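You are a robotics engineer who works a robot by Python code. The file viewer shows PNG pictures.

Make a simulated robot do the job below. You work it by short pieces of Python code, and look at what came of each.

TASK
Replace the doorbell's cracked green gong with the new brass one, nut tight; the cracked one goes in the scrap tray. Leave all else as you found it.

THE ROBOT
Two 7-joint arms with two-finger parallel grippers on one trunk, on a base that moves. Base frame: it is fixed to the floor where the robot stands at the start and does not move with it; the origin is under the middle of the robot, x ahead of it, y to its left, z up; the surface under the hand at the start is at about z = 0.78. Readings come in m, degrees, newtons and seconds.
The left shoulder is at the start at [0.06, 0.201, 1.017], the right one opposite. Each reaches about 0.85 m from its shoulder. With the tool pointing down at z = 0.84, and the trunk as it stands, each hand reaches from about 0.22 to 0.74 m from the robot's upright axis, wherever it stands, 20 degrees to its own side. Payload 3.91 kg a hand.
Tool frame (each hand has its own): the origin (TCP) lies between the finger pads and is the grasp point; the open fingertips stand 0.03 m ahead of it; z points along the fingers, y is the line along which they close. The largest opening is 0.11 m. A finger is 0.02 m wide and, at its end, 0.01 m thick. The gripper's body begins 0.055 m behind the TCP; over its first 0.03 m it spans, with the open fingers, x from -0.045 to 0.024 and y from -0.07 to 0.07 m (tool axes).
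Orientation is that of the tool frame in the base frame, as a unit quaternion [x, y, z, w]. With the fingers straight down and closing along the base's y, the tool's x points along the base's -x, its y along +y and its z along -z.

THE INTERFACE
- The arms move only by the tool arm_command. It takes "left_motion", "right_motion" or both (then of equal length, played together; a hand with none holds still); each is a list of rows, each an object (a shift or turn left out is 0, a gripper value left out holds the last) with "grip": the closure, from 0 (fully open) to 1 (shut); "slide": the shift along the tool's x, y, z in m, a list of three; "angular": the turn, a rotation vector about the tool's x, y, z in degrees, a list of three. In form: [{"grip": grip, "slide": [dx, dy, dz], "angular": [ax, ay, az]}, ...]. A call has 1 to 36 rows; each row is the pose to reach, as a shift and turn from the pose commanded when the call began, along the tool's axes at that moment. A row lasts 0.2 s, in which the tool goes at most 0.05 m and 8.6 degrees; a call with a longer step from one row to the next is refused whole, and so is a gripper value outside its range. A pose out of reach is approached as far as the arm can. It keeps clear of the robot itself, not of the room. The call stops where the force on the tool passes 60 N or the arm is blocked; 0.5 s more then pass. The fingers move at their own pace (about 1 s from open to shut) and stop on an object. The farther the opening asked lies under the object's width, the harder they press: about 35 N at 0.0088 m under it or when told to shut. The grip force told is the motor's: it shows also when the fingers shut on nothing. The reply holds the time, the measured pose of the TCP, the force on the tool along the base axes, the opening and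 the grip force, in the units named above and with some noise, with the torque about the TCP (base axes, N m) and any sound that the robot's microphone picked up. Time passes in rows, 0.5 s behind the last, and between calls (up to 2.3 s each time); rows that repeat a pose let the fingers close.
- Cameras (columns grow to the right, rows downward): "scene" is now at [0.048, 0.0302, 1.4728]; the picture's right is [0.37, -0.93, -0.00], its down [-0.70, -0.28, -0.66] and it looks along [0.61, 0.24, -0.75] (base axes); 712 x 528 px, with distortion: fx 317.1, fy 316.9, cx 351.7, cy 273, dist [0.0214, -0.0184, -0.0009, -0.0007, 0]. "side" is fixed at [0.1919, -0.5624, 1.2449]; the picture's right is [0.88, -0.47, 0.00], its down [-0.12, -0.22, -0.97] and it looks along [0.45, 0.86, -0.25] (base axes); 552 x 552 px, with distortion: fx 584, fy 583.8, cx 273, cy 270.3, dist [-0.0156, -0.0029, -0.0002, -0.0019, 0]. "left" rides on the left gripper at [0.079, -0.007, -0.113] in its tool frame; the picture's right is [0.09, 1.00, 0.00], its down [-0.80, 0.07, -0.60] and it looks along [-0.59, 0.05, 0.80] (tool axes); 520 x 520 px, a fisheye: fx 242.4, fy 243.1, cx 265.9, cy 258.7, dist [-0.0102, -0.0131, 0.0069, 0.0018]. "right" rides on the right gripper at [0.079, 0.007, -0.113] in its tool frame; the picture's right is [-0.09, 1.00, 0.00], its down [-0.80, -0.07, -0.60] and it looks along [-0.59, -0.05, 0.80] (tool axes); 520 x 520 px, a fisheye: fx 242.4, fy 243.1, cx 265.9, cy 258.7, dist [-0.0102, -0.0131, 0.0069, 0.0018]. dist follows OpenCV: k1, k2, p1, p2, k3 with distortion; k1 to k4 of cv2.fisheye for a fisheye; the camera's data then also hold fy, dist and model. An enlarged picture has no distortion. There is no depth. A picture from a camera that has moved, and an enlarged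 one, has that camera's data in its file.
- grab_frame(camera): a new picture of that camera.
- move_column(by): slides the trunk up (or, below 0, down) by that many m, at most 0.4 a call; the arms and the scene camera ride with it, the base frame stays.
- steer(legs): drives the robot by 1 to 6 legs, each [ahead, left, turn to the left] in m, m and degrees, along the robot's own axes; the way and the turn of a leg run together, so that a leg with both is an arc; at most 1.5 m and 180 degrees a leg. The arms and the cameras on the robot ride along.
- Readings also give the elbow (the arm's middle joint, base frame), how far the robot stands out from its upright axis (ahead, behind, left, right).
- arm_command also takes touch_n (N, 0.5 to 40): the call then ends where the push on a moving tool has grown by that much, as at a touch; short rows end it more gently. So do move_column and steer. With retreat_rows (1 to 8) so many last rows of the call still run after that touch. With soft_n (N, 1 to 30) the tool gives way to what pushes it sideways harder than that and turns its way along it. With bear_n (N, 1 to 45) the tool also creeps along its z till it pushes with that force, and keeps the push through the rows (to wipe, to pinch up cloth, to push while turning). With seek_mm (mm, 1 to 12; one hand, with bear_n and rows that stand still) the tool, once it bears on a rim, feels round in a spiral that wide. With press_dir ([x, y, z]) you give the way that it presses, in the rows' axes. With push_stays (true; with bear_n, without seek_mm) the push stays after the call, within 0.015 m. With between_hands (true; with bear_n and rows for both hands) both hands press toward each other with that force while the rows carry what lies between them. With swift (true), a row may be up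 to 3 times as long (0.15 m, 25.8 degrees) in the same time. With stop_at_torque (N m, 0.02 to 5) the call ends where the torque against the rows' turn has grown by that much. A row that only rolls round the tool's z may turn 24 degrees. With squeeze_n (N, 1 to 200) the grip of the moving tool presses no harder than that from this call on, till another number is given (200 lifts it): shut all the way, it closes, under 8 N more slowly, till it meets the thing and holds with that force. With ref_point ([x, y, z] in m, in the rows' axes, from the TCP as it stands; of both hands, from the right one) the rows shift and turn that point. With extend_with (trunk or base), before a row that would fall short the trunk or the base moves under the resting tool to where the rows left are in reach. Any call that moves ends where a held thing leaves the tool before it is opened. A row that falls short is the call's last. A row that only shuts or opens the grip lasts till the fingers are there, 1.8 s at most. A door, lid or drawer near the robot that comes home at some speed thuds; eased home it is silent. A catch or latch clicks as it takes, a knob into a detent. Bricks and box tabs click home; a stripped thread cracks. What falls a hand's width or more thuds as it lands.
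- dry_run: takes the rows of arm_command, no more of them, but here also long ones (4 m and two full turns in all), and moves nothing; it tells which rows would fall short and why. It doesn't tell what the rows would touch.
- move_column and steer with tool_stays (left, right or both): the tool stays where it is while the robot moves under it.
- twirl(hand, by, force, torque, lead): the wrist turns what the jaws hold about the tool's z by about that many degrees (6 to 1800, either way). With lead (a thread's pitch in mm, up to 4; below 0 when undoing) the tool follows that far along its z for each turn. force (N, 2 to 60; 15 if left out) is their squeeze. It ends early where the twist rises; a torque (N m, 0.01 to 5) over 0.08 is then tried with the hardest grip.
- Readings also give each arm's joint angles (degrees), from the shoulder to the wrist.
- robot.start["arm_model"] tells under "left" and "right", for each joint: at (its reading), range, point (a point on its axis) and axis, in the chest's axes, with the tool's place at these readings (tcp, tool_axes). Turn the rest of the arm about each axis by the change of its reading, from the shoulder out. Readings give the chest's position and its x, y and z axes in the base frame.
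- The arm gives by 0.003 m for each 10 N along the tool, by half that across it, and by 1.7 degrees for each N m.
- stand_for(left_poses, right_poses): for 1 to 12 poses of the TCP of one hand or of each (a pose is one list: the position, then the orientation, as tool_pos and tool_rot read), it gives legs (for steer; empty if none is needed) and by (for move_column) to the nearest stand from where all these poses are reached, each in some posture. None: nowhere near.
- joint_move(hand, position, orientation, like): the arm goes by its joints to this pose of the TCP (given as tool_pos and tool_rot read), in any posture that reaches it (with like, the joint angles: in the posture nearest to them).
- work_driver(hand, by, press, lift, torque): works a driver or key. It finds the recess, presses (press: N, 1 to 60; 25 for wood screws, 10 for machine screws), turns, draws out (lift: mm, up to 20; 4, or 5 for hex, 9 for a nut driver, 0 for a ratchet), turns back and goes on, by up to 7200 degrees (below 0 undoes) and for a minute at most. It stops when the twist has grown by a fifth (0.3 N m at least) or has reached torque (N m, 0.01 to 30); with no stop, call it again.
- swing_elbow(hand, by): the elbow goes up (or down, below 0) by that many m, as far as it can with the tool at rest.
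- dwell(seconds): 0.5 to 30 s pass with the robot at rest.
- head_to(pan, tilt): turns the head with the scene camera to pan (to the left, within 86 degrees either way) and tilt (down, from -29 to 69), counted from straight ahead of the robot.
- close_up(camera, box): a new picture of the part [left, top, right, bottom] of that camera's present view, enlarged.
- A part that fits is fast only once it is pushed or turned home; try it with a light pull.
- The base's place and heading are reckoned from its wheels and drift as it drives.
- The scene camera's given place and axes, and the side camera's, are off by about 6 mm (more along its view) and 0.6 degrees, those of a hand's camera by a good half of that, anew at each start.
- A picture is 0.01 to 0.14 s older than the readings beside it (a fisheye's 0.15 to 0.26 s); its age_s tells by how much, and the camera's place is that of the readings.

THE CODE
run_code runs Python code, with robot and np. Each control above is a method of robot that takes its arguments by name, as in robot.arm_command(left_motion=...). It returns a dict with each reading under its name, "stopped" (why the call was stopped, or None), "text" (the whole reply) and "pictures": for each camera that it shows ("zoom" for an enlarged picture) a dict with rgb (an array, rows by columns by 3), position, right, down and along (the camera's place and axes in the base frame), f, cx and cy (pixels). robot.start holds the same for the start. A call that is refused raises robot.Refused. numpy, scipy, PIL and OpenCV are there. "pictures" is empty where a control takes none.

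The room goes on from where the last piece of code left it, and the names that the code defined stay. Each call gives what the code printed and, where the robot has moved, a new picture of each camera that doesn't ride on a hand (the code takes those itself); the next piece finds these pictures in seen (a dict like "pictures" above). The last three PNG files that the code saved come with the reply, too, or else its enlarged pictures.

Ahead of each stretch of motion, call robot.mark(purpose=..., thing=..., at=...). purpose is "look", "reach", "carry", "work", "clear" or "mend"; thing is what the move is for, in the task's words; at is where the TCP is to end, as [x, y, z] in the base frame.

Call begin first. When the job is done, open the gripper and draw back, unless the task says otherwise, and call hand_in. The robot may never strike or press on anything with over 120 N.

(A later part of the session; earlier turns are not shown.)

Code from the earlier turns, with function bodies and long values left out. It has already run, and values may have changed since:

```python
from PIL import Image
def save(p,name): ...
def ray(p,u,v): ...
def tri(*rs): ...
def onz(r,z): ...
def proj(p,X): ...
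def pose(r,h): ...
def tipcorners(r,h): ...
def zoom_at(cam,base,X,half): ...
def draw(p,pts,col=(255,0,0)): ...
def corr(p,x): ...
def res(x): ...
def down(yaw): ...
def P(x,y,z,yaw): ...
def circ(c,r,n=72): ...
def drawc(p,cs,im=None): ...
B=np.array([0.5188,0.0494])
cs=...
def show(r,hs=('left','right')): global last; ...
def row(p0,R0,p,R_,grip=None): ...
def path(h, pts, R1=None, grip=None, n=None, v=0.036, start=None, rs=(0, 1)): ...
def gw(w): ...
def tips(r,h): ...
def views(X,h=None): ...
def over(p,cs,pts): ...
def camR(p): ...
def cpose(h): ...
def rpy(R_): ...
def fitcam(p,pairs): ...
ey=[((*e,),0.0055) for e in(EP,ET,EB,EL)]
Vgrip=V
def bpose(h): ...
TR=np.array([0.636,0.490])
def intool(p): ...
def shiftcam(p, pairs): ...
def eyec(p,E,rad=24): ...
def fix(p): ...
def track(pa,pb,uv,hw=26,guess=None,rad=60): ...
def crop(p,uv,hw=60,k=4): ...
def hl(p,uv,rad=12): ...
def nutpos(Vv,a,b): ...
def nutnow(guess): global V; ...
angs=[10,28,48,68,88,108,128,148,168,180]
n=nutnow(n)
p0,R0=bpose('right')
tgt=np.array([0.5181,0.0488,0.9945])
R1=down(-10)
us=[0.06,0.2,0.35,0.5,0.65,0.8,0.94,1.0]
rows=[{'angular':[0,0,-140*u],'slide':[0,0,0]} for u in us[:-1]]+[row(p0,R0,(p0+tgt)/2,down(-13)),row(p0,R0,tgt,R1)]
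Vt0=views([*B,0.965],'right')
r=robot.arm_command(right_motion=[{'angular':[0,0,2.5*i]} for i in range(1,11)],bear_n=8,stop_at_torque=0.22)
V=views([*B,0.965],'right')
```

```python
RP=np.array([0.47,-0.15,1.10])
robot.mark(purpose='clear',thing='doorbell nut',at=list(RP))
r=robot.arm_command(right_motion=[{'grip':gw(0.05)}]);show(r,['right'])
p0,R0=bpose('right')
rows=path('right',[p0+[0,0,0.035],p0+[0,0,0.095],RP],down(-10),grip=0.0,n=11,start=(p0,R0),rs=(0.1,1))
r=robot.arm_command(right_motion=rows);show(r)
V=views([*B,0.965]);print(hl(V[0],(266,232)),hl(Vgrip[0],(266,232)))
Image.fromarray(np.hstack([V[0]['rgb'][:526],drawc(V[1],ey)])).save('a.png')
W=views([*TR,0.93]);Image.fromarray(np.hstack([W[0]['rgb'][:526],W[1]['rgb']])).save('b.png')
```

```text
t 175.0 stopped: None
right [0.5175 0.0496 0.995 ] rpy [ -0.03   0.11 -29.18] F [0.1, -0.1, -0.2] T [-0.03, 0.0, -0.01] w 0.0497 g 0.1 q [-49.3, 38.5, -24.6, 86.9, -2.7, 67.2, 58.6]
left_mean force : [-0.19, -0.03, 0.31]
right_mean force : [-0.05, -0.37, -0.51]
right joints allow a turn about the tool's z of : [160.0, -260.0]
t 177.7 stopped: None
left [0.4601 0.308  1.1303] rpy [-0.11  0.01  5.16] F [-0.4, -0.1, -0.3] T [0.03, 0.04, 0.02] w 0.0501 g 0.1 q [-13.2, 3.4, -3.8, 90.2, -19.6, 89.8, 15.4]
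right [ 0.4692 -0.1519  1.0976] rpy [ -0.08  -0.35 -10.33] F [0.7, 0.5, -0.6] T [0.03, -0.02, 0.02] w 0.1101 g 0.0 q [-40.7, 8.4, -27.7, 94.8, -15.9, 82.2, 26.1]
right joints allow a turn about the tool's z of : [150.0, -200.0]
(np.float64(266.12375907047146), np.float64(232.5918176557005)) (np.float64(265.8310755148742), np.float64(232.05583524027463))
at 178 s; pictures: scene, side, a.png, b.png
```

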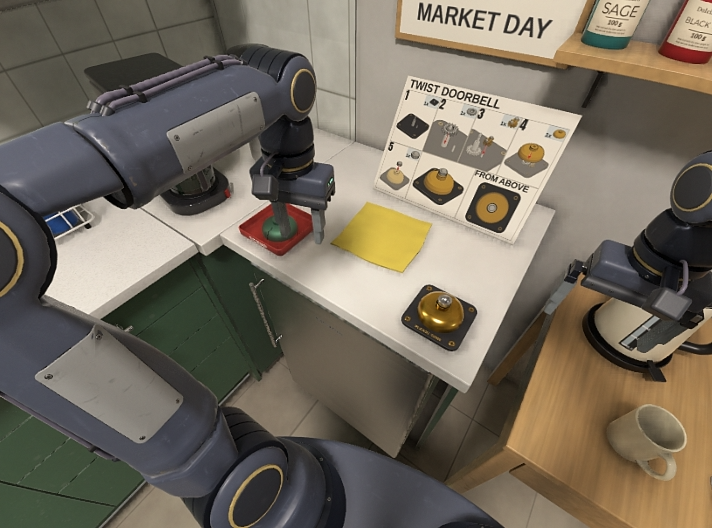

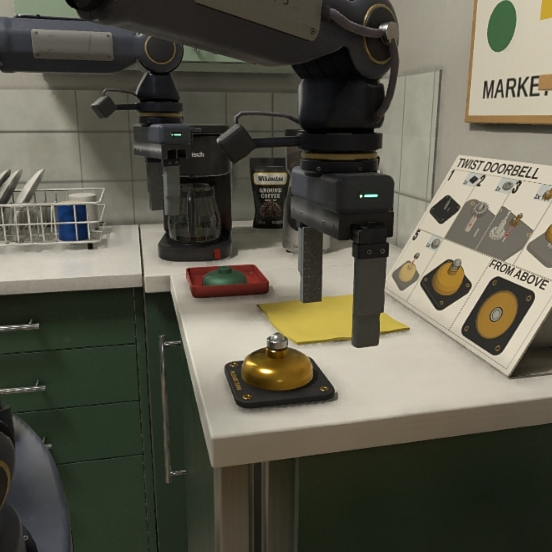

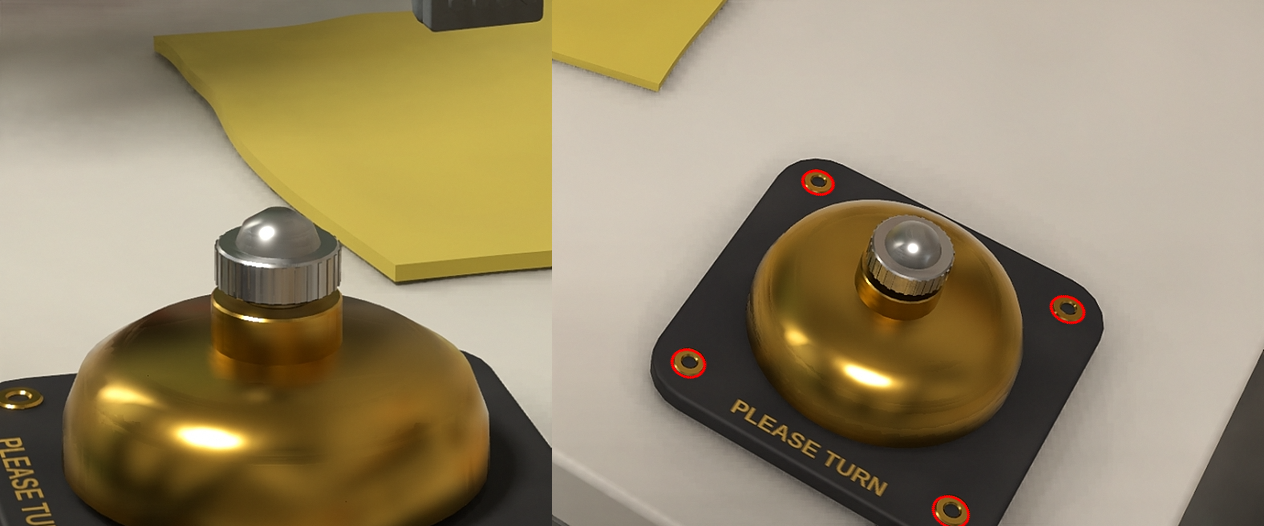

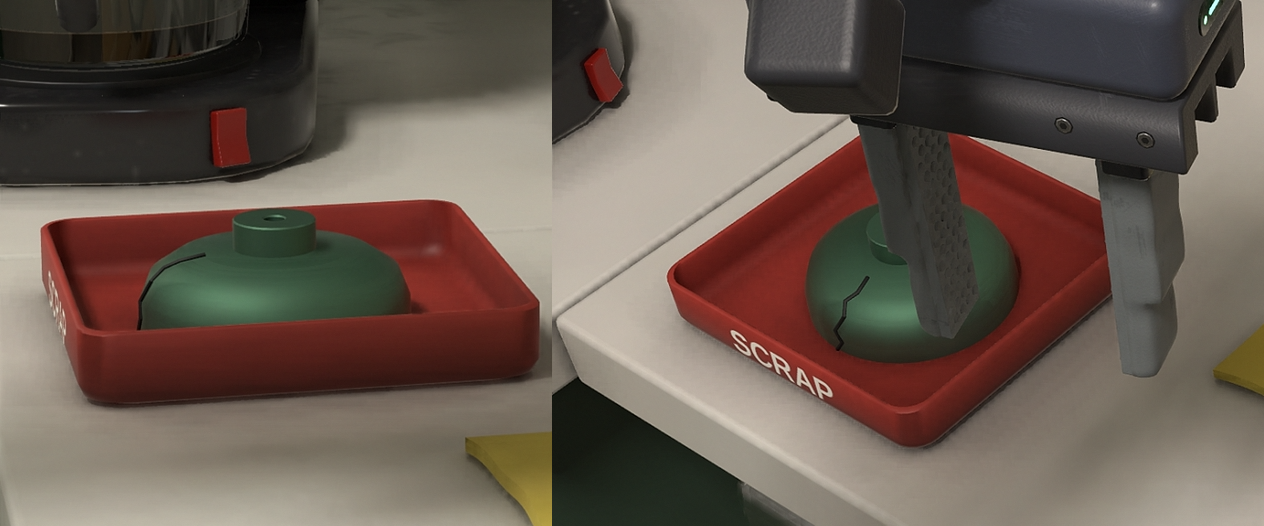

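Request:
hand_in()

```text
Handed in.
```

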